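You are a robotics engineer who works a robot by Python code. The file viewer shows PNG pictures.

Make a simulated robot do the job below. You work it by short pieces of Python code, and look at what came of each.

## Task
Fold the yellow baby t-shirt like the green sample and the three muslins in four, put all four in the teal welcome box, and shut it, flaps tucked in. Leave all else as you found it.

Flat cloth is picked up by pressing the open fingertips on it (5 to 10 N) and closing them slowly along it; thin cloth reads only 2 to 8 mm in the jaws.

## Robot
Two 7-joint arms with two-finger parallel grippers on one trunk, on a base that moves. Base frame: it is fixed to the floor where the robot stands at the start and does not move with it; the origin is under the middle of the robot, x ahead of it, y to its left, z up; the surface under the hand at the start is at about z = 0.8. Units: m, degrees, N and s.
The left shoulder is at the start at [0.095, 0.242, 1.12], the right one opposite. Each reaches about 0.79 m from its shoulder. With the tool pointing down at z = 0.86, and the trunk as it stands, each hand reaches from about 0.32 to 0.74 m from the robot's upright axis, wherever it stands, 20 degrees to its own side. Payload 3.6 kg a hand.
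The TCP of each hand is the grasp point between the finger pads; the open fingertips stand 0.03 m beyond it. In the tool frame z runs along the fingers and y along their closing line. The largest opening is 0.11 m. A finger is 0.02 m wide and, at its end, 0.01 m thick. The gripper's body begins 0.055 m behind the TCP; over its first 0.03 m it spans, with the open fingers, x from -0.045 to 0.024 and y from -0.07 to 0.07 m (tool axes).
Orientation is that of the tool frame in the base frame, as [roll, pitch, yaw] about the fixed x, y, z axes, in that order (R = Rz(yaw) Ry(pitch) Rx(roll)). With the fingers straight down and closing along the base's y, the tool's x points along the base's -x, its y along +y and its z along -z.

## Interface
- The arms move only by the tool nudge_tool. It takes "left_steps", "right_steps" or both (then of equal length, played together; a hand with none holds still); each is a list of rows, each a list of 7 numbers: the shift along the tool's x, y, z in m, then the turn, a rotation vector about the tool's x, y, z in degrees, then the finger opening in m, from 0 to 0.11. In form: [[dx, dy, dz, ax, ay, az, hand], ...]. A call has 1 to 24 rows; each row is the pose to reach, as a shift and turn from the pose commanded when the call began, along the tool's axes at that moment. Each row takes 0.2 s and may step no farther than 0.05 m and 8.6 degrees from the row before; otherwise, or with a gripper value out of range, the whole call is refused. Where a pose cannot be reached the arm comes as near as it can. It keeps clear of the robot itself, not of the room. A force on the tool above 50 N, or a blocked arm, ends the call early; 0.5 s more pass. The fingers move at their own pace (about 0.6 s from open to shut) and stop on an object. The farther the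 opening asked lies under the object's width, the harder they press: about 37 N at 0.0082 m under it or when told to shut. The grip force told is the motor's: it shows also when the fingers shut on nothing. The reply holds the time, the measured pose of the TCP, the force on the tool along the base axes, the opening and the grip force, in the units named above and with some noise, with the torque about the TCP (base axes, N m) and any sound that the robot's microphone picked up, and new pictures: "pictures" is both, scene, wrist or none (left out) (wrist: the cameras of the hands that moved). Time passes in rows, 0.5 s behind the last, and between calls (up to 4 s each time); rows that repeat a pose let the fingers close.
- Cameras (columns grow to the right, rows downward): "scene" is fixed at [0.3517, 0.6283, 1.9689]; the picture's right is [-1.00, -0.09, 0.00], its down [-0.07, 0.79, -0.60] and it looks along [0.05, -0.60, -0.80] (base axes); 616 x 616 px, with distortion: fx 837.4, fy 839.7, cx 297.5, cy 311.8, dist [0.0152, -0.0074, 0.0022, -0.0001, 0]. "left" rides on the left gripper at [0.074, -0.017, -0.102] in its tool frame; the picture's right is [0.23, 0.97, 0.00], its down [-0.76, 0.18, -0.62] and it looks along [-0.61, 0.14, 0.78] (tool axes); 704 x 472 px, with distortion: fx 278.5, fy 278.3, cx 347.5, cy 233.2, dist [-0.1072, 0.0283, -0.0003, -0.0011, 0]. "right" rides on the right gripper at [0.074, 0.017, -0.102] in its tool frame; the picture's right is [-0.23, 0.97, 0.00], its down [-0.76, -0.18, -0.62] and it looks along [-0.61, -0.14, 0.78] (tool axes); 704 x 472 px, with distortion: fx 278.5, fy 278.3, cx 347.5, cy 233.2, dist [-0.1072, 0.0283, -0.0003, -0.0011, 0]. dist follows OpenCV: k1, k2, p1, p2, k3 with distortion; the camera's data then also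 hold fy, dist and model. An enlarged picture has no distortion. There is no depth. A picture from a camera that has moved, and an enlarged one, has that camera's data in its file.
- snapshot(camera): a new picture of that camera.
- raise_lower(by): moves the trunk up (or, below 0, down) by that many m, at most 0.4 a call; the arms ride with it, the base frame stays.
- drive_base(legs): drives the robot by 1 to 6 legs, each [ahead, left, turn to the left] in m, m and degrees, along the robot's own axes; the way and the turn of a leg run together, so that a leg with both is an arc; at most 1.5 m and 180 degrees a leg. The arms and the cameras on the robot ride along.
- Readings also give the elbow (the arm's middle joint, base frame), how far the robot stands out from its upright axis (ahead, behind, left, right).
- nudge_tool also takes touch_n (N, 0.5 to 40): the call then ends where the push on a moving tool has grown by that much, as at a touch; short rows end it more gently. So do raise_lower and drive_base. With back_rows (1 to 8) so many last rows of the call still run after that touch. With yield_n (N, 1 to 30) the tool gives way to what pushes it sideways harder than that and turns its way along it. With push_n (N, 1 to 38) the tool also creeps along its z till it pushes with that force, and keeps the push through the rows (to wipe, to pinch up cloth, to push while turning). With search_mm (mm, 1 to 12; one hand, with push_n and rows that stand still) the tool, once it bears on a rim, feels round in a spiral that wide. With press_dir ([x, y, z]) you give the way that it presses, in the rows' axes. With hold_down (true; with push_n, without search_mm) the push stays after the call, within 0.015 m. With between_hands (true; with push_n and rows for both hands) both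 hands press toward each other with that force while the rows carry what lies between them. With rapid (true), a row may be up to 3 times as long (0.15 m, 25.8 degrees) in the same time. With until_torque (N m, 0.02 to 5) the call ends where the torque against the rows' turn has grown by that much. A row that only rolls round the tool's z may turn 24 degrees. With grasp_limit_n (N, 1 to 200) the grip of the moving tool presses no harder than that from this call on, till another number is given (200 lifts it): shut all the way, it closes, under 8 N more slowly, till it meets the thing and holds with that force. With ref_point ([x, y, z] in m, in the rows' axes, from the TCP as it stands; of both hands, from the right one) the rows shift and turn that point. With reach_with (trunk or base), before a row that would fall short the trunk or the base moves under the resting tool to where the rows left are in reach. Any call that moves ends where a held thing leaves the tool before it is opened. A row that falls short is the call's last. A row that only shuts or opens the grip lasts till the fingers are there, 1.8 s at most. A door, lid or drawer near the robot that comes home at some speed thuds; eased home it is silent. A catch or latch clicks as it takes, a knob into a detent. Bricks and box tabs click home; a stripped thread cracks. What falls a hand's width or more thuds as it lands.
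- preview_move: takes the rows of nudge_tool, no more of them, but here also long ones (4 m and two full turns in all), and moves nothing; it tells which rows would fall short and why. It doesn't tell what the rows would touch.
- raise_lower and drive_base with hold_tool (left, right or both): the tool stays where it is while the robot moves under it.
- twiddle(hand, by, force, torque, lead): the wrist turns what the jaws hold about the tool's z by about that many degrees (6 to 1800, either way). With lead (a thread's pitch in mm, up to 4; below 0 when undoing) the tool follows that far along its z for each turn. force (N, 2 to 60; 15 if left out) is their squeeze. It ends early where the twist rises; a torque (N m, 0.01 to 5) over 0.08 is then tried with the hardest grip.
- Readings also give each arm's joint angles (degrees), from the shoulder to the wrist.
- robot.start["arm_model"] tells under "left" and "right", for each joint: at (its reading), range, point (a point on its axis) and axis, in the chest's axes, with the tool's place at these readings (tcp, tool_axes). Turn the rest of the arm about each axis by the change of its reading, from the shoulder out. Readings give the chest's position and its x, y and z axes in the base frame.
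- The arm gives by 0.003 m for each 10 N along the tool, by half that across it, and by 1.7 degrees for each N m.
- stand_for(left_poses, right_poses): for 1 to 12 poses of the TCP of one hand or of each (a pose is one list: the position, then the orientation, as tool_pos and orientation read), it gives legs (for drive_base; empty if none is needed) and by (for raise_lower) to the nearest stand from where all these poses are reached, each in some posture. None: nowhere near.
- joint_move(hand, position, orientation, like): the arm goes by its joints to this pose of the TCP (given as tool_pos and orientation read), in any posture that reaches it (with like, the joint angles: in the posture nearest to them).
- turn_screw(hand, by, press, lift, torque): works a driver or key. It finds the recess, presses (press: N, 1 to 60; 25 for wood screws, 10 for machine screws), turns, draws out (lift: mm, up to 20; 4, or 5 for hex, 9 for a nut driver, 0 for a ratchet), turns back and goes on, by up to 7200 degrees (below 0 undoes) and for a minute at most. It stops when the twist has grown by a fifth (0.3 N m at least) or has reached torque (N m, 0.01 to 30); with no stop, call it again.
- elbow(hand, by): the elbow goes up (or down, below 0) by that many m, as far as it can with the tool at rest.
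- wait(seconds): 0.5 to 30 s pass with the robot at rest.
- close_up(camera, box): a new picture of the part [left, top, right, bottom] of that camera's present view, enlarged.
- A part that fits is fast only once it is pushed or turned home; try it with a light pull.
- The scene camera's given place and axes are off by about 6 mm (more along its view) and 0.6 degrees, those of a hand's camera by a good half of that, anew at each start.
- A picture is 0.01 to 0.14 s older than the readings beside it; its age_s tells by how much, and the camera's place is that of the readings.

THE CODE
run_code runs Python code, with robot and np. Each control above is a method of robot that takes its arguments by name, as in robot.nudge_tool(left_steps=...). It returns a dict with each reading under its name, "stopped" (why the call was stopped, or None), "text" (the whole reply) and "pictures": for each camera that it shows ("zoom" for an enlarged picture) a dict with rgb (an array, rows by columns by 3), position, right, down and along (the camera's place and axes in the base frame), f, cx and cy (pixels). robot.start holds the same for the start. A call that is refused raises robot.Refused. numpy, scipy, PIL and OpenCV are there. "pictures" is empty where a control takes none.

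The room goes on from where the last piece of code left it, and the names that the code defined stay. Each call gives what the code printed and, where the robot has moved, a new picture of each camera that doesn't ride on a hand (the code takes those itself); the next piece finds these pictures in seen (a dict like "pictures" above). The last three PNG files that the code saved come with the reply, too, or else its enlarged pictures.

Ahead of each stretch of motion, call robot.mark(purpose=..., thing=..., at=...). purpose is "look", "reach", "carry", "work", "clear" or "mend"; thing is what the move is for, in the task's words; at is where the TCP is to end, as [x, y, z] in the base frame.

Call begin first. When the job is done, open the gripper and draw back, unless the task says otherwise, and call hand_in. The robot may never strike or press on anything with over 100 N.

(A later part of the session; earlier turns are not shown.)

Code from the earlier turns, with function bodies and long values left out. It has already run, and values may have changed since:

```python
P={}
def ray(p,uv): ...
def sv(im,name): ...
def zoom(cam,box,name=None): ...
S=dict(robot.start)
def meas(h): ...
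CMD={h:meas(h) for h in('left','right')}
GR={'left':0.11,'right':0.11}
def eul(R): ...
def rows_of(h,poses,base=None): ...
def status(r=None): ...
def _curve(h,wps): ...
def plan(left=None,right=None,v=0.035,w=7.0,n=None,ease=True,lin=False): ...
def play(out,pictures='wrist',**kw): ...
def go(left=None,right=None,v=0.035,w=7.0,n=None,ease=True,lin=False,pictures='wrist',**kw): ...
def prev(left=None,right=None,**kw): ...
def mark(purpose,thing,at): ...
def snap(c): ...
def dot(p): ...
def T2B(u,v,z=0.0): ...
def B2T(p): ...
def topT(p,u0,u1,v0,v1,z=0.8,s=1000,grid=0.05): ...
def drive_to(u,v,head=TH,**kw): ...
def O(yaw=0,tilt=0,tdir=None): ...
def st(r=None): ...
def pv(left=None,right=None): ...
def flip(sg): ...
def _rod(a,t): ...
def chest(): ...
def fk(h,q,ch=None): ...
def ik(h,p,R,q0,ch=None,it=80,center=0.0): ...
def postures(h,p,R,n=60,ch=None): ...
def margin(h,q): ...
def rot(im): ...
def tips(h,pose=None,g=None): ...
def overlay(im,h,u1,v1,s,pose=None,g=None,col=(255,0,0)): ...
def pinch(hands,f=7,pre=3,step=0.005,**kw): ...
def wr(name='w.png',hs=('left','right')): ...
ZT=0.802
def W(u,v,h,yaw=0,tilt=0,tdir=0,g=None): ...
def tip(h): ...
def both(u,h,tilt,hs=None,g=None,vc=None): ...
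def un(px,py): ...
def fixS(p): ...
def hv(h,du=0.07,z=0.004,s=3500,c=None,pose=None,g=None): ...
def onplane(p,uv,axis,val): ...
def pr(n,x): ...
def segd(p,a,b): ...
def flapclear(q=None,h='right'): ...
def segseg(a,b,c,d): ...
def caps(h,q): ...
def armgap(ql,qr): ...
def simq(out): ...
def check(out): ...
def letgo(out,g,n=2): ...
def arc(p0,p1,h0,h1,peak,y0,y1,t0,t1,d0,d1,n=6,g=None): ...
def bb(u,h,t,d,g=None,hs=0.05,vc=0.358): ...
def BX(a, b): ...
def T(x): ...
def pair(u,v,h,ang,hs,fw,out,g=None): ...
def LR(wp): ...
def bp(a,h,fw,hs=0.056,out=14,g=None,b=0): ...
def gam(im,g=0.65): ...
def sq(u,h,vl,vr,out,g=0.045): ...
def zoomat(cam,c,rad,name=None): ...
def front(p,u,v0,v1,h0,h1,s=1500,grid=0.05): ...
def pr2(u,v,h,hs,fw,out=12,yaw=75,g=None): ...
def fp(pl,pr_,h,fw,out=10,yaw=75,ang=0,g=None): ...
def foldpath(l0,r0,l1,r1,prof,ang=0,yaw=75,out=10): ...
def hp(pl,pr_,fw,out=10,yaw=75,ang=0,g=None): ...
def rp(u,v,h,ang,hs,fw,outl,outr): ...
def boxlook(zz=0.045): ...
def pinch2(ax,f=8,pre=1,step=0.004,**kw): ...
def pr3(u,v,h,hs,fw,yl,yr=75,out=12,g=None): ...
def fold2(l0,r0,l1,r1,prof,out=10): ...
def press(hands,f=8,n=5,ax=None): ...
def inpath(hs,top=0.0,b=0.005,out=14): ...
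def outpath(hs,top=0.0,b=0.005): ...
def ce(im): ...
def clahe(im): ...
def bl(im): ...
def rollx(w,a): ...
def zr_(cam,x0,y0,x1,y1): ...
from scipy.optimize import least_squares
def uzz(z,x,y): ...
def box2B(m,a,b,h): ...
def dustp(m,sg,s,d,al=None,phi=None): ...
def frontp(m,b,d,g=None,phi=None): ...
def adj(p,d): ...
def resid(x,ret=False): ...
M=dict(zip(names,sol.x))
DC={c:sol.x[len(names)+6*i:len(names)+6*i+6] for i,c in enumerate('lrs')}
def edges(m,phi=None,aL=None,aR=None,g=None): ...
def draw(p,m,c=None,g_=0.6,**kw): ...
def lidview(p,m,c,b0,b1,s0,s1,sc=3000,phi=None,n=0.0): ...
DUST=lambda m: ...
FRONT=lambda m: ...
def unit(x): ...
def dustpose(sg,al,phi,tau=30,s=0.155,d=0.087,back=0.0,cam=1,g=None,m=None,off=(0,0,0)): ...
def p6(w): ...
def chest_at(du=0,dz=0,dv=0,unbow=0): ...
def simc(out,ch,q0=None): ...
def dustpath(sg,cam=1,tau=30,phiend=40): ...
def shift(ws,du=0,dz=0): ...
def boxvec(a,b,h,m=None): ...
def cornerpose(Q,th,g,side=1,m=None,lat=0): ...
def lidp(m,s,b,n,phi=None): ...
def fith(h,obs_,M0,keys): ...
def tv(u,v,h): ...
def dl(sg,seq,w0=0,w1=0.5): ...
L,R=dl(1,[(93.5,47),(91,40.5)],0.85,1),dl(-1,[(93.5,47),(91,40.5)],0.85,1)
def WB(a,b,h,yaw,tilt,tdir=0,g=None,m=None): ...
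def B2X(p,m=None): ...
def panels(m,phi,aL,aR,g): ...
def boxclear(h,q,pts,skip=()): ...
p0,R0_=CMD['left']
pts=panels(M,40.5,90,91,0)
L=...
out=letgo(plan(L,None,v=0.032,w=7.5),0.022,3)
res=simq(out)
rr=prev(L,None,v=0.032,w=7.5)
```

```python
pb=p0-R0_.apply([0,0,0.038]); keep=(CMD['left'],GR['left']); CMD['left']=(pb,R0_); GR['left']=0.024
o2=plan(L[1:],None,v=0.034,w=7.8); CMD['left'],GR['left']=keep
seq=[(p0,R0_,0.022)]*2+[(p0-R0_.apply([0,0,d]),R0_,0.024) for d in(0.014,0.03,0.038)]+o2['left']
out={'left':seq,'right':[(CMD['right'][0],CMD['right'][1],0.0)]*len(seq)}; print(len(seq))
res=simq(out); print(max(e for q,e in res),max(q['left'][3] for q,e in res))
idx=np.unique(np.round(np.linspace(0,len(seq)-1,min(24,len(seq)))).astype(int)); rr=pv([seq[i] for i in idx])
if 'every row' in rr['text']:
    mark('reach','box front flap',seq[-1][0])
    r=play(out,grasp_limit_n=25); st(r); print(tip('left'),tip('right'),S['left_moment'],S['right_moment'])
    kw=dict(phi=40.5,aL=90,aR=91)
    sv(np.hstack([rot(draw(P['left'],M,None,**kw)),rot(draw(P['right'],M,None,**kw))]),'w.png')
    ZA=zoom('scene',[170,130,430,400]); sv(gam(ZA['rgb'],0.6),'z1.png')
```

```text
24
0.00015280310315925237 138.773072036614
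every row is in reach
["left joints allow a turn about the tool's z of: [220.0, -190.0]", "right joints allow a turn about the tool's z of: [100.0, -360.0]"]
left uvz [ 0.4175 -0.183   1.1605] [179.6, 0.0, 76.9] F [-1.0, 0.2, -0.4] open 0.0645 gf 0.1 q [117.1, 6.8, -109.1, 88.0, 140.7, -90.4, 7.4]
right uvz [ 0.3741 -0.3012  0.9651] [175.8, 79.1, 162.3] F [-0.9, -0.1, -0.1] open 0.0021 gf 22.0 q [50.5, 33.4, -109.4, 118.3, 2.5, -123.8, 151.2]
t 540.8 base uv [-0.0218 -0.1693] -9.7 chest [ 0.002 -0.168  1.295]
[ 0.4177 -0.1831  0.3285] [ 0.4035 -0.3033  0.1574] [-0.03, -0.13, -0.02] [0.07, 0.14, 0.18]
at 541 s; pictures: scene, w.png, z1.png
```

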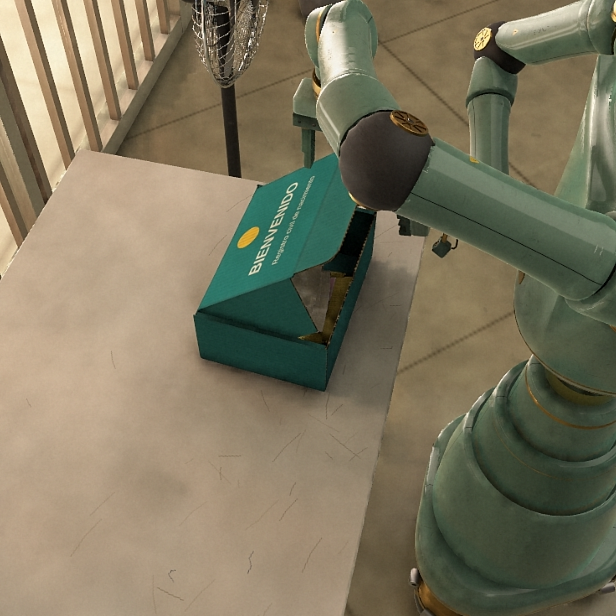

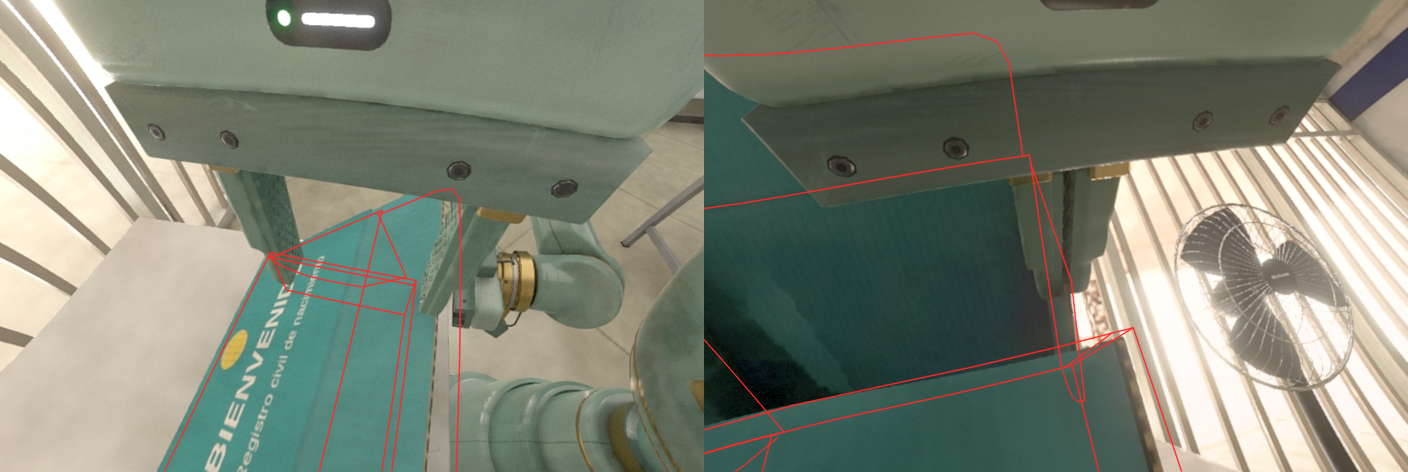

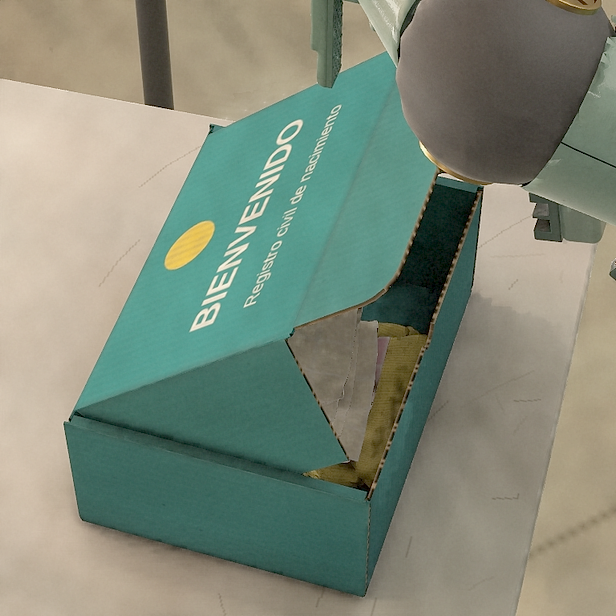

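```python
def fitS(z,pts_,M0,keys,c='s',sig=None):
    q=adj(z,DC[c]) if c else z
    def f(x,ret=False):
        m=dict(M0); m.update(zip(keys,x)); r=[]
        for uv,g in pts_:
            X=box2B(m,*g(m)); d=ray(q,uv)[0]; e=X-q['position']; r+=list((e-d*(e@d))/0.001)
        if ret: return m,np.round(np.linalg.norm(np.array(r).reshape(-1,3),axis=1),1)
        return np.array(r)
    s=least_squares(f,[M0[k] for k in keys],x_scale='jac'); m,e=f(s.x,True); print({k:round(float(m[k]),4) for k in keys},e); return m
M0=dict(M); M0.update(phi=41,aL=88,aR=91)
M2=fitS(ZA,[((64,422),lambda m:(m['A'],m['B'],m['H'])),((81,519),lambda m:(m['A'],m['B'],0)),((364,596),lambda m:(-m['A'],m['B'],0)),((369,501),lambda m:(-m['A'],m['B'],m['H'])),((211,124),lambda m:(m['A'],-m['B'],m['H'])),((483,187),lambda m:(-m['A'],-m['B'],m['H'])),((288,337),lambda m:lidp(m,m['Ll'],m['wl'],0)),((350,461),lambda m:dustp(m,1,m['s1'],m['D'])),((385,290),lambda m:frontp(m,.127,.076))],M0,['bu','bv','ba','phi','aL','gam'])
sv(draw(ZA,M2,'s'),'z1.png')
GL=zr_('left',150,170,560,471)
sv(np.hstack([rot(draw(GL,M2,None,g_=0.9)),rot(draw(P['right'],M2,None))[:474] if False else rot(GL['rgb'])]),'z2.png')
```

```text
{'bu': 0.4828, 'bv': -0.1734, 'ba': -4.3765, 'phi': 40.9586, 'aL': 88.8033, 'gam': -0.7801} [1.5 1.  1.4 0.6 1.4 1.3 1.2 0.2 0.2]
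at 541 s; pictures: z1.png, z2.png
```

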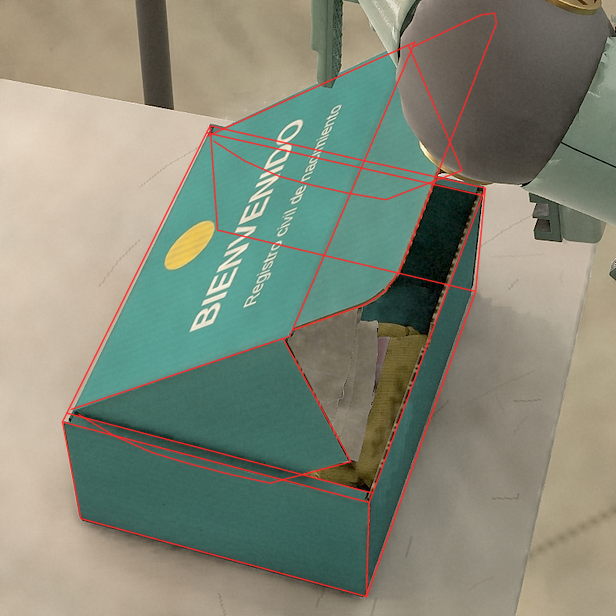

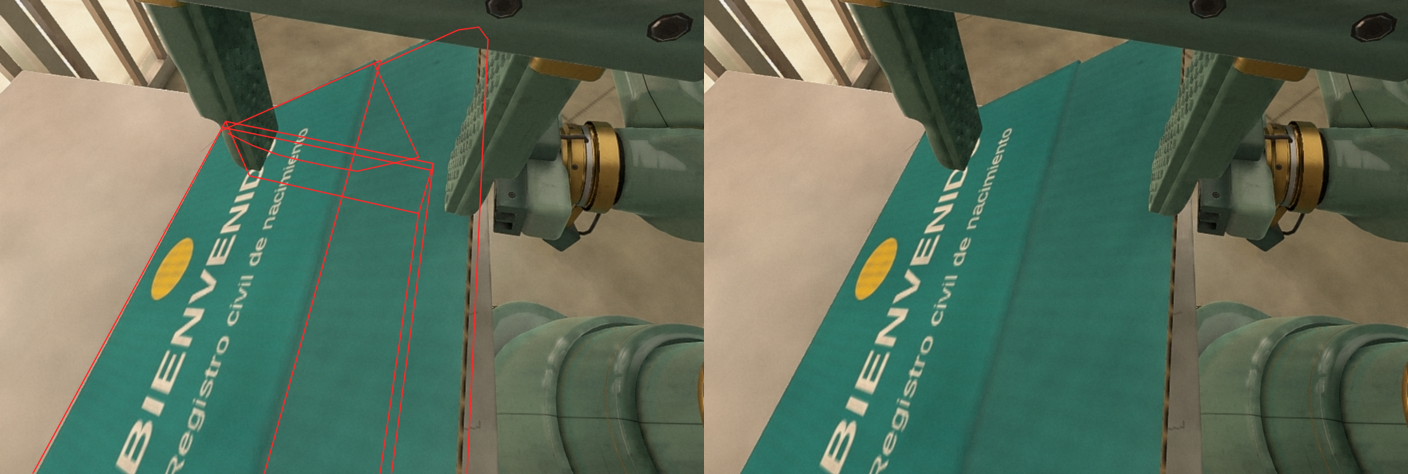

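```python
def flapQ(m,b,d,g,phi,n=0.0015):
    p=np.array(frontp(m,b,d,g,phi)); e=np.radians(phi-g)   # flap direction: elevation e, toward the robot
    return p+n*np.array([np.sin(e),0,np.cos(e)])+np.array([0.002,0,0])
def fpose(g,th,phi=41,d=0.058,op=0.075,b=-0.015,m=None): m=m or M2; return cornerpose(flapQ(m,b,d,g,phi),th,op,m=m)
L=[cornerpose(flapQ(M2,-0.015,0.052,0,41)+[0,0,0.012],0,0.075,m=M2)]+[fpose(g_,th) for g_,th in((20,4),(40,13),(60,24),(80,35),(95,43),(108,50))]
out=plan(L,None,v=0.016,w=5); res=simq(out); print(min(armgap(q['left'],q['right']) for q,e in res),np.round(res[-1][0]['left']),max(e for q,e in res)); rr=prev(L,None,v=0.016,w=5)
L2=L+[fpose(120,54),fpose(135,58),fpose(106,50)]; res=simq(plan(L2,None,v=0.016,w=5)); print(min(armgap(q['left'],q['right']) for q,e in res),max(q['left'][3] for q,e in res)); r=pv(shift(L2))
```

```text
(np.float64(0.037), 5, 5) [ 115.   -5. -131.  117.   69.  -87.   73.] 2.058134090568245e-05
14 rows: every row is in reach
(np.float64(0.028), 5, 5) 117.85709455359186
every row is in reach
at 541 s; pictures: scene
```

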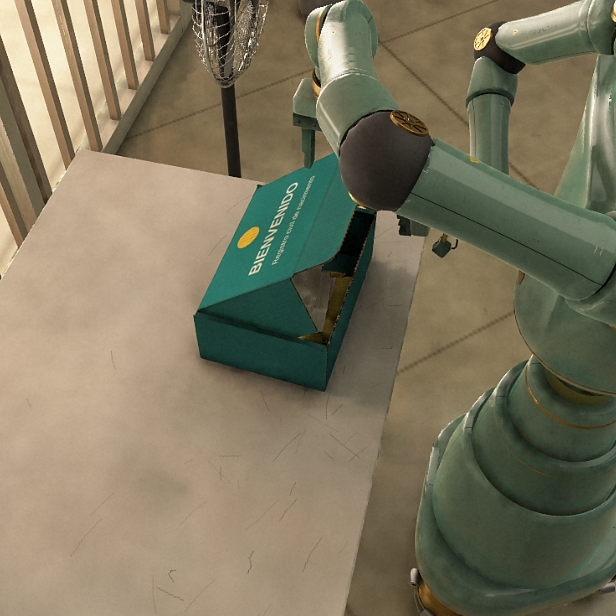

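```python
FL0=np.array(S['left_wrist_force']); FR0=np.array(S['right_wrist_force'])
mark('work','box front flap',L[-1][0])
r=play(out); st(r); print(tip('left'),tip('right'),S['left_moment'],S['right_moment'])
snap('right')
kw=dict(phi=41,aL=89,aR=91,g=108)
sv(np.hstack([rot(draw(P['left'],M2,None,**kw)),gam(rot(P['right']['rgb']),0.6)]),'w.png')
ZA=zoom('scene',[170,130,430,400]); sv(draw(ZA,M2,'s',**kw),'z1.png')
```

```text
["left joints allow a turn about the tool's z of: [250.0, -190.0]"]
left uvz [ 0.4064 -0.1825  1.0587] [130.0, 0.4, 76.1] F [-2.6, -1.0, 3.6] open 0.0744 gf 0.0 q [114.5, -4.3, -129.8, 118.2, 68.4, -88.1, 72.8]
right uvz [ 0.3744 -0.3017  0.9645] [176.4, 79.1, 162.8] F [1.1, -0.4, -0.2] open 0.0021 gf 22.3 q [50.4, 33.4, -109.3, 118.2, 2.6, -124.0, 151.1]
t 544.0 base uv [-0.0218 -0.1693] -9.7 chest [ 0.002 -0.168  1.295]
[ 0.4293 -0.1845  0.2374] [ 0.4038 -0.3038  0.1568] [0.13, -0.02, 0.1] [-0.02, 0.12, 0.09]
at 544 s; pictures: scene, w.png, z1.png
```

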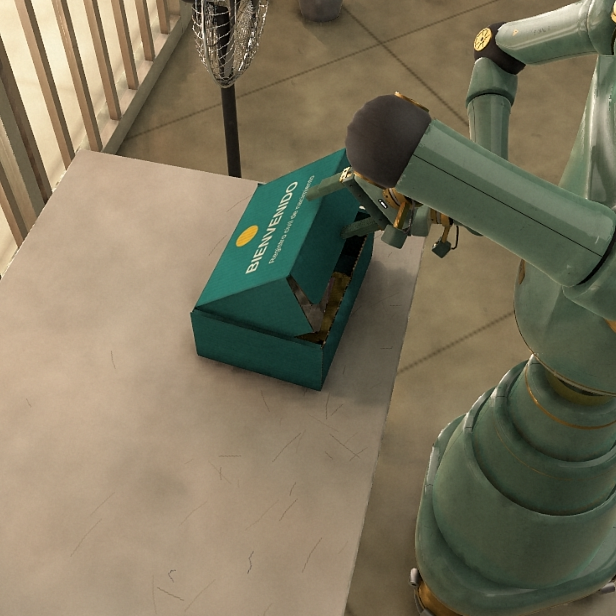

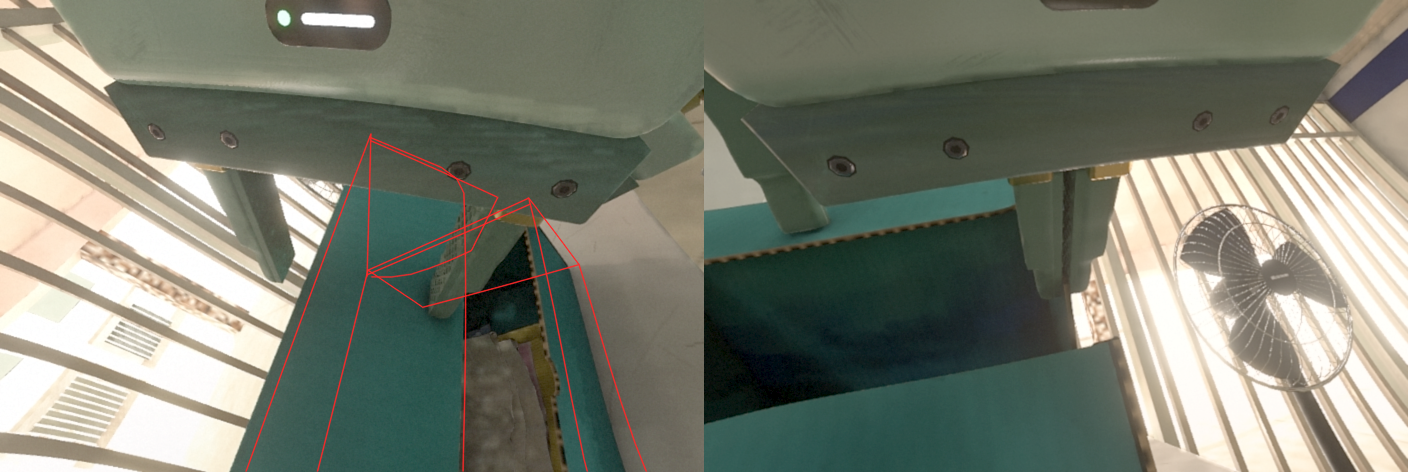

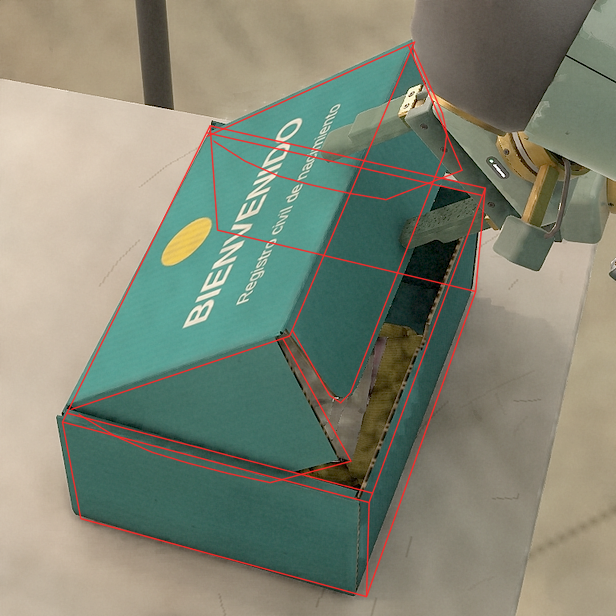

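```python
from scipy.optimize import brentq
M3=fitS(ZA,[((56,417),lambda m:(m['A'],m['B'],m['H'])),((73,514),lambda m:(m['A'],m['B'],0)),((355,593),lambda m:(-m['A'],m['B'],0)),((359,498),lambda m:(-m['A'],m['B'],m['H'])),((211,121),lambda m:(m['A'],-m['B'],m['H'])),((483,187),lambda m:(-m['A'],-m['B'],m['H'])),((281,332),lambda m:lidp(m,m['Ll'],m['wl'],0)),((341,459),lambda m:dustp(m,1,m['s1'],m['D'])),((334,399),lambda m:frontp(m,.127,.076))],dict(M2,gam=103),['bu','bv','ba','phi','aL','gam'])
def cage(m,phi,g,d,op=0.064,b=-0.012,gap=0.0):
    Q=flapQ(m,b,d,g,phi); ph=np.radians(phi); hg=np.array(lidp(m,0,b,0,phi))+[0.002,0,0]; nrm=np.array([np.sin(ph),0,np.cos(ph)])
    f=lambda th:(Q+op*np.array([np.cos(th),0,np.sin(th)])-hg)@nrm-0.0015-gap
    th=np.degrees(brentq(f,-0.6,np.pi/2-ph)); U=Q+op*np.array([np.cos(np.radians(th)),0,np.sin(np.radians(th))])
    return cornerpose(Q,th,op,m=m),round(th,1),round(float(np.linalg.norm(U-hg)),3)
for a in((41,82,0.058),(34,98,0.054),(27,108,0.05),(17.5,107,0.046)): print(a,cage(M3,*a)[1:])
print(np.round(B2X(meas('left')[0]+meas('left')[1].apply([0,-S['left_opening']/2,0.03]),M3),4),np.round(flapQ(M3,-0.012,0.058,M3['gam'],M3['phi']),4))
print(np.round(B2X(meas('right')[0]+meas('right')[1].apply([0,0,0.03]),M3),4),np.round(dustp(M3,-1,0.155,0.087,91),4))
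```

```text
{'bu': 0.4865, 'bv': -0.1753, 'ba': -5.3594, 'phi': 40.9492, 'aL': 88.6542, 'gam': 106.5359} [1.5 1.7 1.7 1.1 1.3 0.2 0.6 0.  0.4]
(41, 82, 0.058) (np.float64(25.6), 0.198)
(34, 98, 0.054) (np.float64(25.6), 0.176)
(27, 108, 0.05) (np.float64(23.7), 0.159)
(17.5, 107, 0.046) (np.float64(28.4), 0.157)
[-0.08   -0.015   0.2089] [-0.0765 -0.012   0.2077]
[-0.0704 -0.1357  0.1568] [-0.0657 -0.1365  0.1556]
at 544 s; pictures: none, as the robot has not moved
```

```python
LOFF=np.array([-0.001,0,0])
def flapQ(m,b,d,g,phi,n=0.0015):
    p=np.array(frontp(m,b,d,g,phi)); e=np.radians(phi-g); return p+n*np.array([np.sin(e),0,np.cos(e)])+LOFF
def cage(m,phi,g,d,op=0.064,b=-0.015,gap=0.0):
    Q=flapQ(m,b,d,g,phi); ph=np.radians(phi); hg=np.array(lidp(m,0,b,0,phi))+LOFF; nrm=np.array([np.sin(ph),0,np.cos(ph)])
    f=lambda th:(Q+op*np.array([np.cos(th),0,np.sin(th)])-hg)@nrm-0.0015-gap
    th=np.degrees(brentq(f,-0.6,np.pi/2-ph)); return cornerpose(Q,th,op,m=m)
L=[cornerpose(flapQ(M3,-0.015,0.058,95,41),40,0.07,m=M3),cage(M3,41,82,0.058,gap=0.002)]
outL=plan(L,None,v=0.014,w=5); prev(L,None,v=0.014,w=5)
p0,R0_=CMD['right']; pb=p0-R0_.apply([0,0,0.036]); keep=(CMD['right'],GR['right']); CMD['right']=(pb,R0_); GR['right']=0.02
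Rw=[WB(-0.104,-0.155,0.158,0,70,0,0.006,m=M3),WB(-0.097,-0.157,0.143,0,62,0,0.0,m=M3)]
o2=plan(None,Rw,v=0.014,w=5); CMD['right'],GR['right']=keep
seqR=[(p0,R0_,0.02)]*2+[(p0-R0_.apply([0,0,d]),R0_,0.02) for d in(0.014,0.029,0.036)]+o2['right']
rr=pv([L[-1]]*len(seqR),seqR); print(len(seqR))
res=simq({'left':[L[-1]]*len(seqR),'right':seqR}); print(min(armgap(q['left'],q['right']) for q,e in res),np.round(res[-1][0]['right']))
```

```text
5 rows: every row is in reach
every row is in reach
10
(np.float64(0.07), 5, 5) [  50.   39. -104.  129.   18. -121.  145.]
at 544 s; pictures: scene
```

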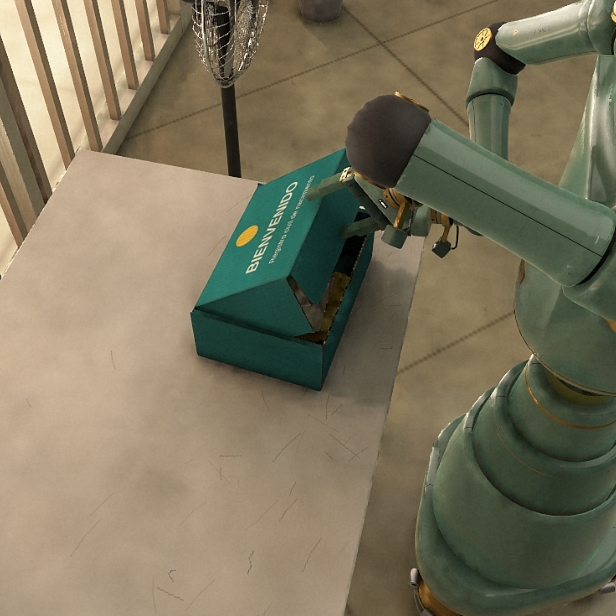

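```python
mark('work','box front flap',L[-1][0])
r=play(outL); st(r); print(S['left_moment'],S['right_moment'],FL0,FR0)
snap('right'); kw=dict(phi=41,aL=89,aR=91,g=82)
sv(np.hstack([rot(draw(P['left'],M3,None,**kw)),gam(rot(P['right']['rgb']),0.6)]),'w.png')
ZA=zoom('scene',[170,130,430,400]); sv(draw(ZA,M3,'s',**kw),'z1.png')
```

```text
["left joints allow a turn about the tool's z of: [220.0, -120.0]"]
left uvz [ 0.3991 -0.1814  1.0687] [149.2, 0.1, 75.3] F [1.9, 0.4, 1.3] open 0.0637 gf 3.3 q [117.1, 2.5, -123.2, 114.0, 85.9, -71.9, 45.4]
right uvz [ 0.3737 -0.3016  0.9644] [176.0, 79.4, 162.3] F [-2.1, -0.2, 0.0] open 0.0021 gf 21.9 q [50.1, 33.4, -109.3, 118.1, 2.3, -124.2, 151.4]
t 545.7 base uv [-0.0218 -0.1693] -9.7 chest [ 0.003 -0.168  1.295]
[0.02, -0.14, 0.08] [0.01, 0.0, 0.07] [-1.   0.2 -0.4] [-0.9 -0.1 -0.1]
at 546 s; pictures: scene, w.png, z1.png
```

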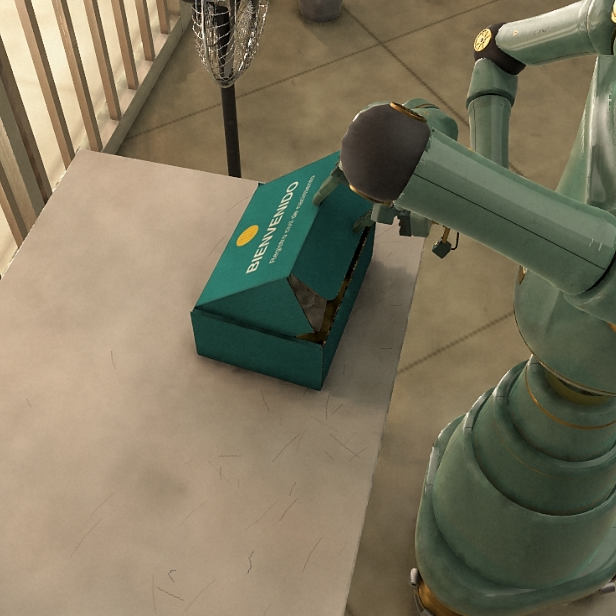

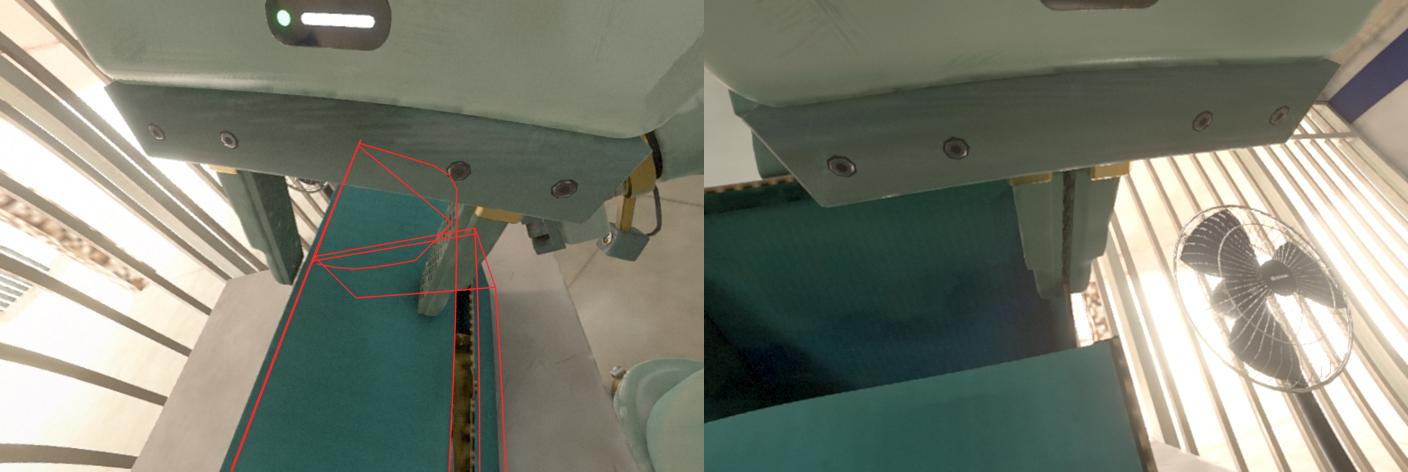

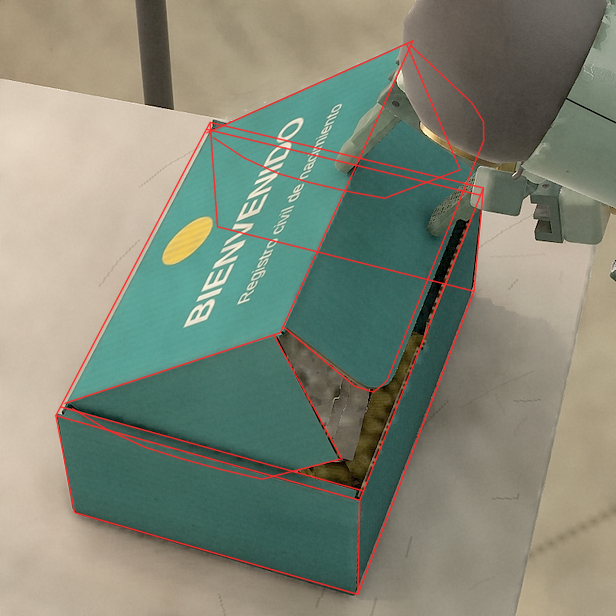

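```python
seqR=[(p0,R0_,0.02)]*2+[(p0-R0_.apply([0,0,d])+boxvec(0,bb,0,M3),R0_,0.02) for d,bb in((0.014,0),(0.03,0),(0.045,-0.004),(0.055,-0.014),(0.058,-0.02))]
rr=pv(None,seqR); res=simq({'right':seqR}); print(np.round(res[-1][0]['right']))
if 'every row' in rr['text']:
    mark('clear','box side flaps',seqR[-1][0])
    r=play({'right':seqR}); st(r); print(S['left_moment'],S['right_moment'])
    snap('left')
    sv(np.hstack([rot(draw(P['left'],M3,None,**kw)),gam(rot(P['right']['rgb']),0.6)]),'w.png')
    ZA=zoom('scene',[170,130,430,400]); sv(draw(ZA,M3,'s',**kw),'z1.png')
```

```text
every row is in reach
[  43.   38. -111.  127.   -2. -133.  153.]
["right joints allow a turn about the tool's z of: [100.0, -360.0]"]
left uvz [ 0.3979 -0.1818  1.0683] [149.3, 0.0, 75.3] F [-1.2, 0.4, 0.3] open 0.0632 gf 0.9 q [116.9, 2.4, -123.3, 113.9, 85.9, -71.9, 45.4]
right uvz [ 0.3147 -0.3178  0.9755] [175.3, 79.6, 161.7] F [-0.5, 0.1, -0.1] open 0.02 gf 0.0 q [41.0, 38.2, -108.2, 126.7, -4.8, -130.1, 149.7]
t 547.7 base uv [-0.0218 -0.1693] -9.7 chest [ 0.002 -0.168  1.296]
[0.06, -0.06, 0.01] [0.05, -0.08, 0.06]
at 548 s; pictures: scene, w.png, z1.png
```

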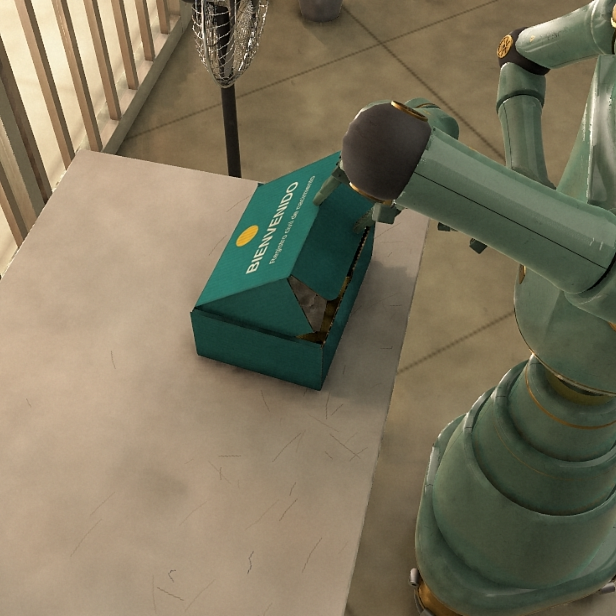

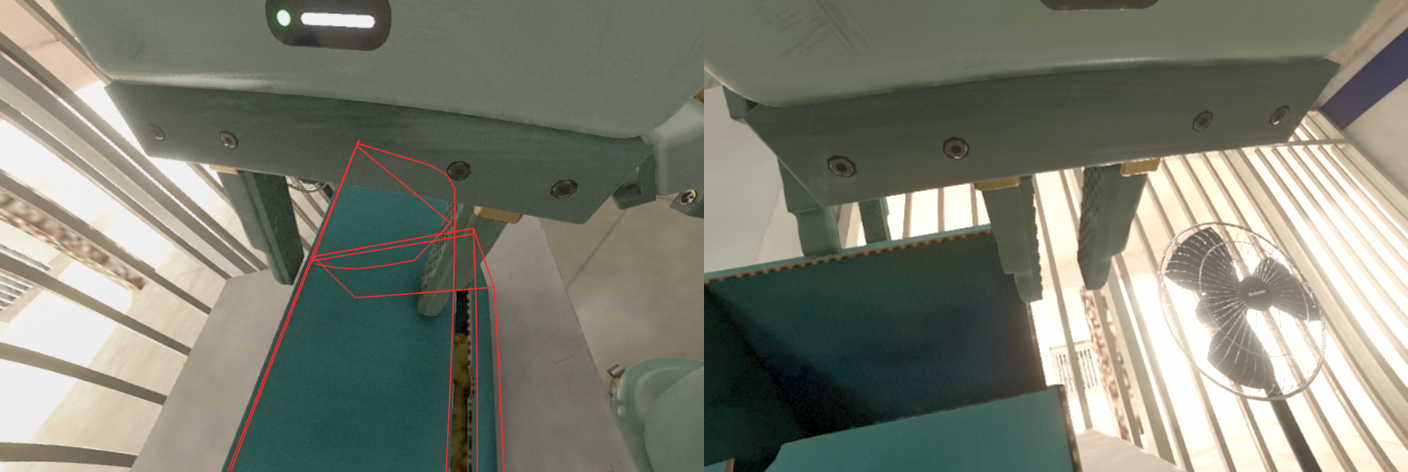

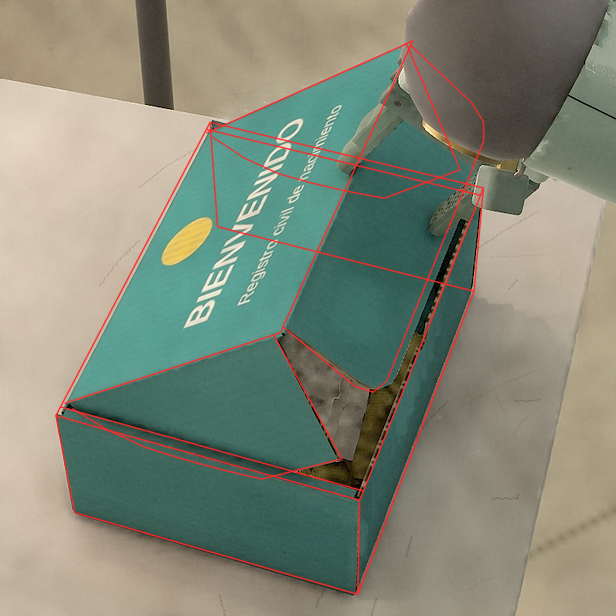

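```python
def cage2(m,phi,g,d=0.057,du=0.05,b=-0.015,gap=0.0):
    Q=flapQ(m,b,d,g,phi); U=np.array(lidp(m,m['Ll']-du,b,-0.0015-gap,phi))+LOFF
    e=U-Q; return cornerpose(Q,np.degrees(np.arctan2(e[2],e[0])),float(np.hypot(e[0],e[2])),m=m)
L=[cage2(M3,40.7,82,du=0.032,gap=0.005),cage2(M3,40.5,83,gap=0.002),cage2(M3,37,92,gap=0.0005),cage2(M3,32,102,gap=0.0),cage2(M3,27,110,gap=0.0)]
print([round(w[2],4) for w in L])
out=plan(L,None,v=0.009,w=4.5); res=simq(out); print(min(armgap(q['left'],q['right']) for q,e in res),np.round(res[-1][0]['left']),max(e for q,e in res)); rr=prev(L,None,v=0.009,w=4.5)
print([round(float(x[2]),4) for x in out['left']])
```

```text
[0.0752, 0.0837, 0.077, 0.0699, 0.0641]
(np.float64(0.055), 5, 5) [ 110.   -2. -131.  109.   74.  -70.   53.] 2.3785921460595354e-05
13 rows: every row is in reach
[0.0659, 0.0693, 0.0726, 0.0761, 0.0796, 0.0832, 0.0805, 0.0768, 0.0738, 0.0707, 0.0679, 0.0653, 0.0641]
at 548 s; pictures: scene
```

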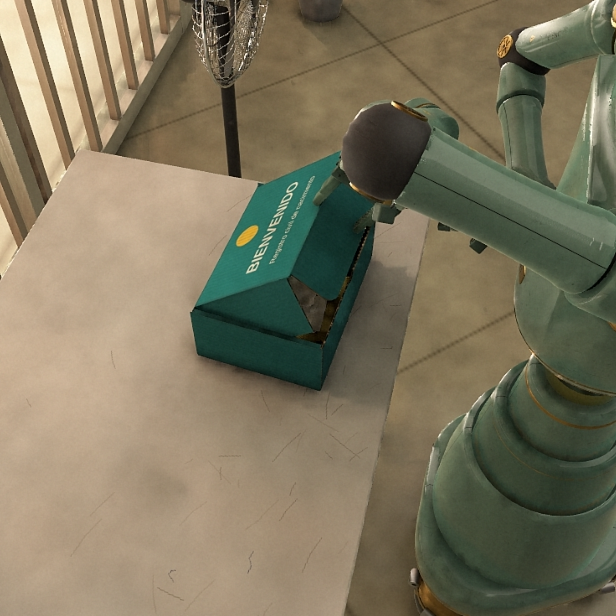

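```python
mark('work','box front flap',L[-1][0])
r=play(out); st(r); print(S['left_moment'])
snap('right'); kw=dict(phi=27,aL=89,aR=89,g=110)
sv(np.hstack([rot(draw(P['left'],M3,None,**kw)),gam(rot(P['right']['rgb']),0.6)]),'w.png')
ZA=zoom('scene',[170,130,430,400]); sv(np.hstack([gam(ZA['rgb'],0.6),draw(ZA,M3,'s',**kw)]),'z1.png')
```

```text
["left joints allow a turn about the tool's z of: [230.0, -130.0]"]
left uvz [ 0.4036 -0.1827  1.0059] [146.8, 0.2, 75.2] F [-2.0, -0.1, 0.6] open 0.065 gf 0.6 q [108.6, -1.1, -129.3, 110.0, 73.5, -71.3, 52.6]
right uvz [ 0.315  -0.3178  0.9755] [175.5, 79.7, 161.8] F [-0.4, 0.3, 0.0] open 0.02 gf 0.1 q [41.0, 38.1, -108.1, 126.5, -4.8, -130.2, 149.7]
t 550.7 base uv [-0.0218 -0.1693] -9.7 chest [ 0.002 -0.168  1.296]
[0.07, -0.09, 0.03]
at 551 s; pictures: scene, w.png, z1.png
```

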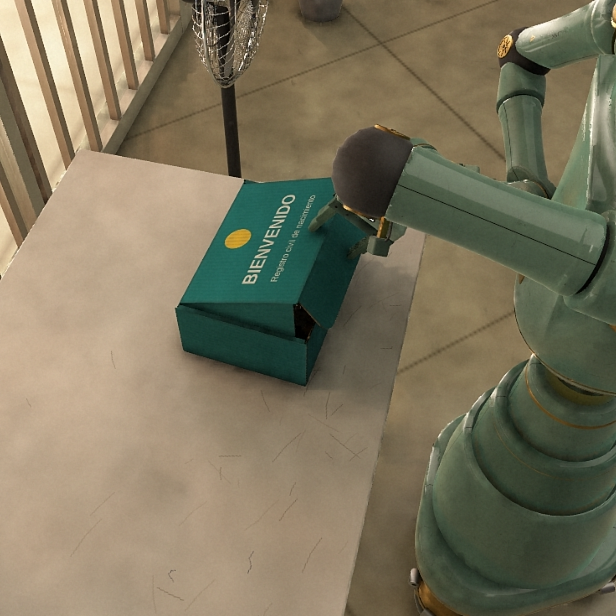

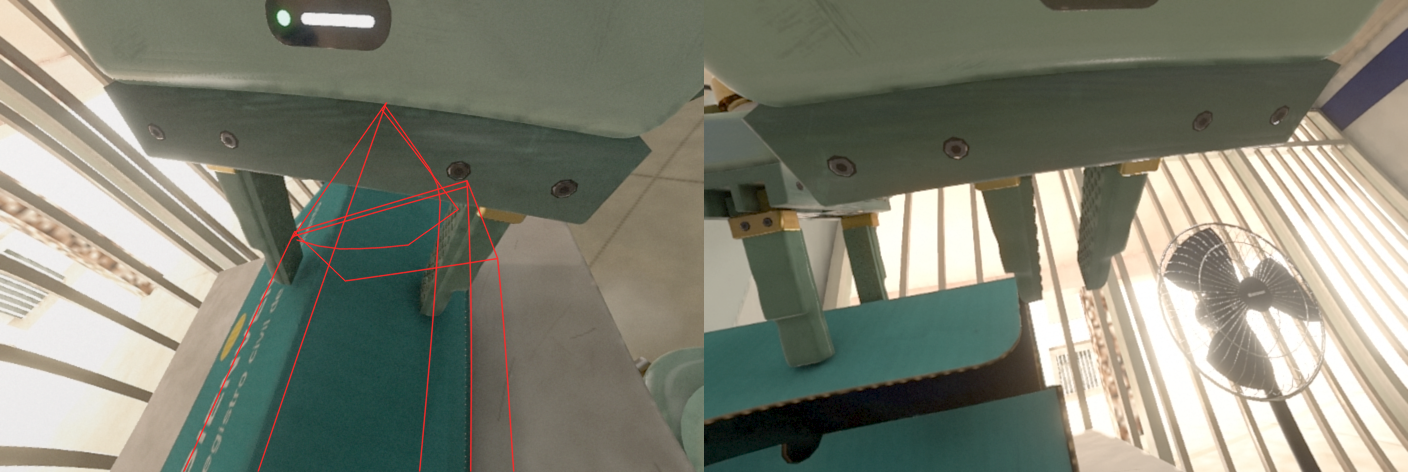

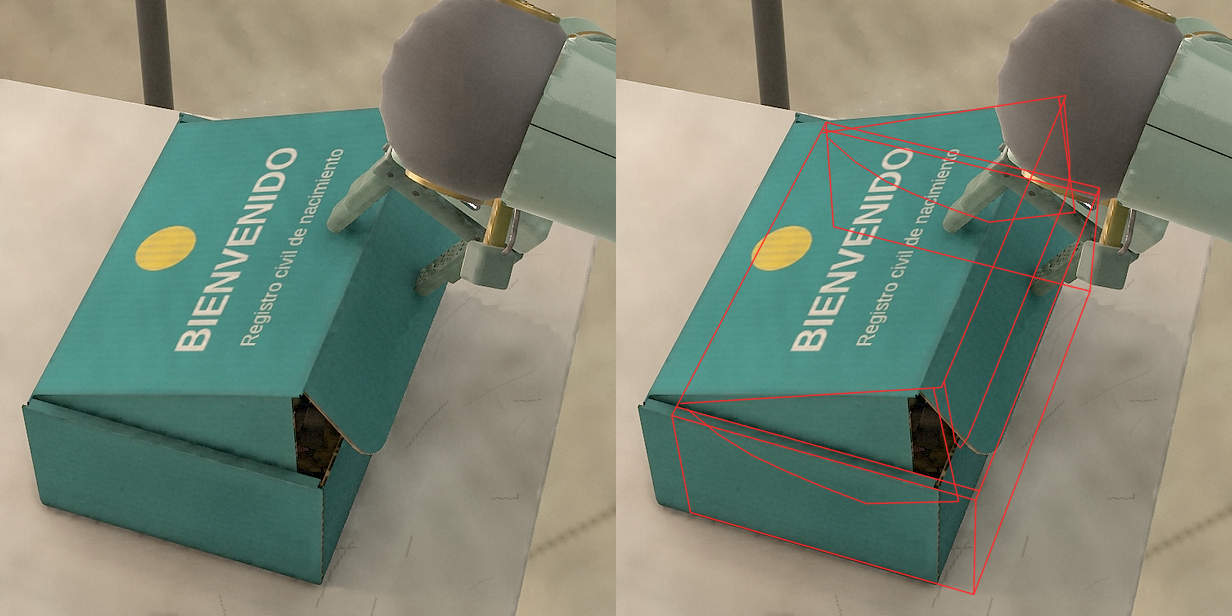

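```python
M4=fitS(ZA,[((22,405),lambda m:(m['A'],m['B'],m['H'])),((43,503),lambda m:(m['A'],m['B'],0)),((320,584),lambda m:(-m['A'],m['B'],0)),((323,489),lambda m:(-m['A'],m['B'],m['H'])),((181,114),lambda m:(m['A'],-m['B'],m['H'])),((303,395),lambda m:lidp(m,m['Ll'],m['wl'],0)),((367,454),lambda m:frontp(m,.127,.076))],dict(M3,gam=70,phi=23),['bu','bv','ba','phi','gam'])
sv(draw(ZA,M4,'s'),'z1.png')
pl,Rl=meas('left'); 
for sg in(-1,1):
    X=B2X(pl+Rl.apply([0,sg*S['left_opening']/2,0.03]),M4); c=np.array(lidp(M4,M4['Ll'],0,0)); print(np.round(X,4),'from crease',round(np.hypot(X[0]-c[0],X[2]-c[2]),4),'dir',round(np.degrees(np.arctan2(X[2]-c[2],-(X[0]-c[0]))),1))
for du,dz in((0,0),(0.03,0),(0.055,0)):
  for tl in(10,15,20):
    Rw=[WB(-0.10,-0.215,0.20,0,55,0,0.05,m=M4),WB(0.0,-0.20,0.26,0,25,0,0.09,m=M4),WB(0.135,-0.035,0.16,5,tl,0,0.1,m=M4),WB(0.132,-0.035,0.103,5,tl,0,0.1,m=M4)]
    print(du,tl,end=' '); r=pv(None,shift(Rw[1:],du,dz))
```

```text
{'bu': 0.5113, 'bv': -0.1783, 'ba': -5.488, 'phi': 22.1622, 'gam': 77.3633} [0.2 0.9 2.8 0.2 0.6 2.6 1.4]
[-0.1176 -0.0148  0.161 ] from crease 0.0482 dir -54.8
[-0.0632 -0.0147  0.1966] from crease 0.0269 dir -171.9
0 10 right hand would fall short: row 2, 3 (row 2: the arm is stretched; short by 0.019 m and 1.0 degrees; the last pose is in reach with the trunk moved by -0.2 m; with reach_with the robot looks for a place from which the rows are in reach)
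0 15 right hand would fall short: row 2, 3 (row 2: the arm is stretched; short by 0.005 m and 0.0 degrees; the last pose is in reach with the trunk moved by -0.15 m; with reach_with the robot looks for a place from which the rows are in reach)
0 20 every row is in reach
0.03 10 right hand would fall short: row 3 (row 3: the arm is stretched; short by 0.007 m and 0.0 degrees; the last pose is in reach with the trunk moved by -0.15 m; with reach_with the robot looks for a place from which the rows are in reach)
0.03 15 every row is in reach
0.03 20 every row is in reach
0.055 10 every row is in reach
0.055 15 every row is in reach
0.055 20 every row is in reach
at 551 s; pictures: scene, z1.png
```

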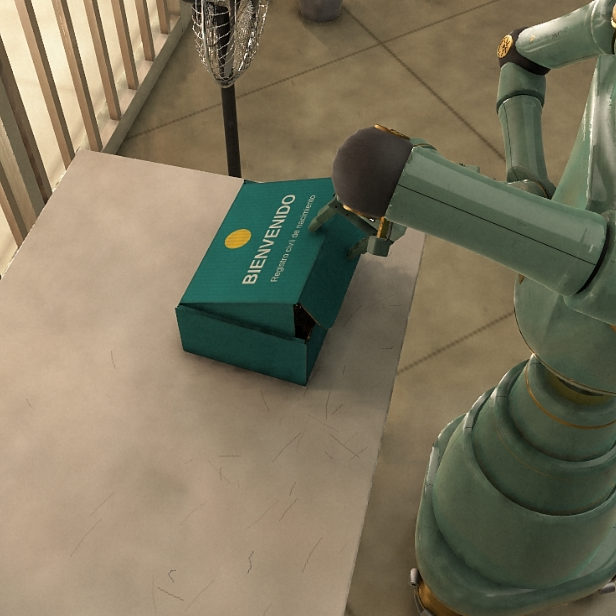

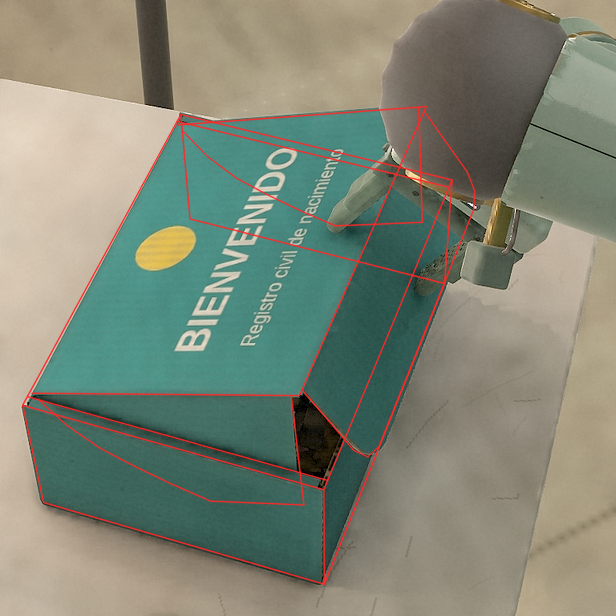

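```python
print(np.round(B2X(meas('right')[0]+meas('right')[1].apply([0,0,0.03]),M4),3))
Rw=[WB(-0.125,-0.215,0.205,0,54,0,0.04,m=M4),WB(0.0,-0.205,0.26,0,28,0,0.08,m=M4),WB(0.105,-0.10,0.215,0,23,0,0.1,m=M4),WB(0.135,-0.04,0.145,0,21,0,0.1,m=M4),WB(0.136,-0.038,0.108,0,21,0,0.1,m=M4)]
out=plan(None,Rw,v=0.03,w=7); res=simq(out); pts=panels(M4,22.5,89,89,77)
print([boxclear('right',q['right'],pts) for q,e in res]); print([armgap(q['left'],q['right']) for q,e in res][::2],np.round(res[-1][0]['right']),max(e for q,e in res),max(q['right'][3] for q,e in res)); rr=prev(None,Rw,v=0.03,w=7)
```

```text
[-0.153 -0.157  0.168]
[(0.04, 6), (0.054, 6), (0.067, 6), (0.076, 6), (0.078, 6), (0.074, 6), (0.079, 6), (0.09, 6), (0.099, 6), (0.102, 6), (0.099, 6), (0.093, 6), (0.088, 6), (0.084, 6), (0.078, 6), (0.067, 6), (0.051, 6), (0.03, 6), (0.011, 6), (0.006, 6)]
[(np.float64(0.056), 5, 5), (np.float64(0.059), 8, 5), (np.float64(0.054), 8, 5), (np.float64(0.058), 8, 5), (np.float64(0.083), 8, 7), (np.float64(0.083), 8, 7), (np.float64(0.061), 5, 7), (np.float64(0.047), 5, 7), (np.float64(0.056), 5, 7), (np.float64(0.052), 5, 2)] [ 75. -13. -79.  11.  77. -66.  54.] 0.016860888351815862 143.0
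20 rows: right hand would fall short: row 4, 5, 6 (row 4: joint 4 at its end (1 is at the shoulder); short by 0.009 m and 3.0 degrees; another posture of the arm reaches the last pose; with reach_with the robot looks for a place from which the rows are in reach)
at 551 s; pictures: scene
```

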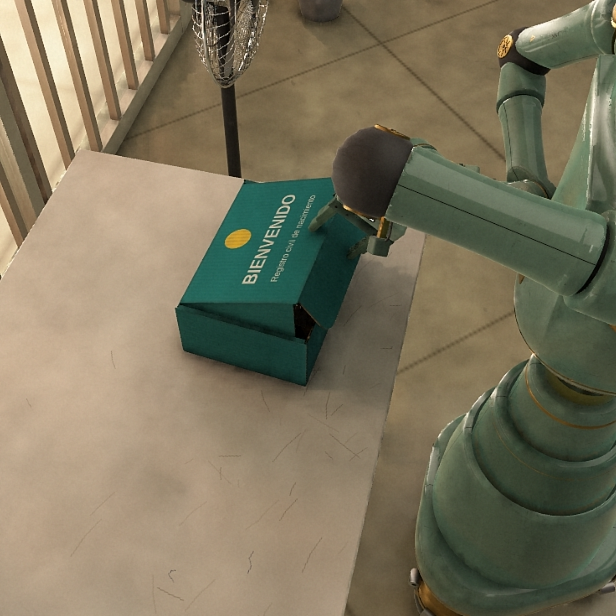

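```python
Rw=[WB(-0.085,-0.228,0.188,0,58,0,0.04,m=M4),WB(0.02,-0.205,0.25,0,30,0,0.08,m=M4),WB(0.108,-0.105,0.21,0,25,0,0.105,m=M4),WB(0.135,-0.047,0.145,0,23,0,0.105,m=M4),WB(0.136,-0.045,0.108,0,23,0,0.105,m=M4)]
out=plan(None,Rw,v=0.03,w=7); res=simq(out)
print([boxclear('right',q['right'],pts) for q,e in res]); print(min(armgap(q['left'],q['right']) for q,e in res),np.round(res[-1][0]['right']),max(e for q,e in res),max(q['right'][3] for q,e in res)); rr=prev(None,Rw,v=0.03,w=7)
```

```text
[(0.038, 6), (0.056, 6), (0.072, 6), (0.076, 6), (0.068, 5), (0.073, 5), (0.082, 6), (0.093, 6), (0.099, 6), (0.098, 6), (0.092, 6), (0.085, 6), (0.081, 6), (0.075, 6), (0.065, 6), (0.049, 6), (0.03, 6), (0.012, 6), (0.007, 6)]
(np.float64(0.048), 5, 7) [ 75.  -4. -90.  29.  81. -67.  66.] 0.00012812481997465656 136.8970979527333
19 rows: every row is in reach
at 551 s; pictures: scene
```

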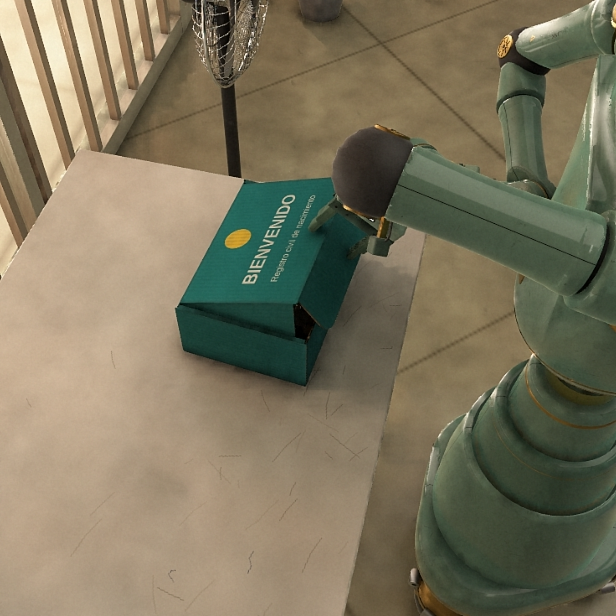

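```python
out=plan(None,Rw[:4],v=0.03,w=7)
mark('mend','box',Rw[3][0])
r=play(out); st(r); print(np.round(B2X(meas('right')[0]+meas('right')[1].apply([0,0,0.03]),M4),4))
snap('left')
sv(np.hstack([rot(draw(P['left'],M4,None)),rot(draw(P['right'],M4,None))]),'w.png')
ZA=zoom('scene',[150,110,430,400]); sv(np.hstack([gam(ZA['rgb'],0.6),draw(ZA,M4,'s')]),'z1.png')
```

```text
["right joints allow a turn about the tool's z of: [100.0, -240.0]"]
left uvz [ 0.404  -0.1823  1.0058] [146.9, 0.2, 75.2] F [-1.6, 0.5, 0.5] open 0.0647 gf 0.0 q [108.7, -1.1, -129.3, 110.0, 73.6, -71.2, 52.4]
right uvz [ 0.6299 -0.237   0.9761] [179.9, 23.1, 165.1] F [-0.5, 0.0, 0.2] open 0.1061 gf 0.0 q [78.1, 1.8, -88.1, 41.6, 81.2, -75.2, 73.1]
t 554.9 base uv [-0.0218 -0.1693] -9.7 chest [ 0.002 -0.168  1.296]
[ 0.1354 -0.0471  0.1465]
at 555 s; pictures: scene, w.png, z1.png
```

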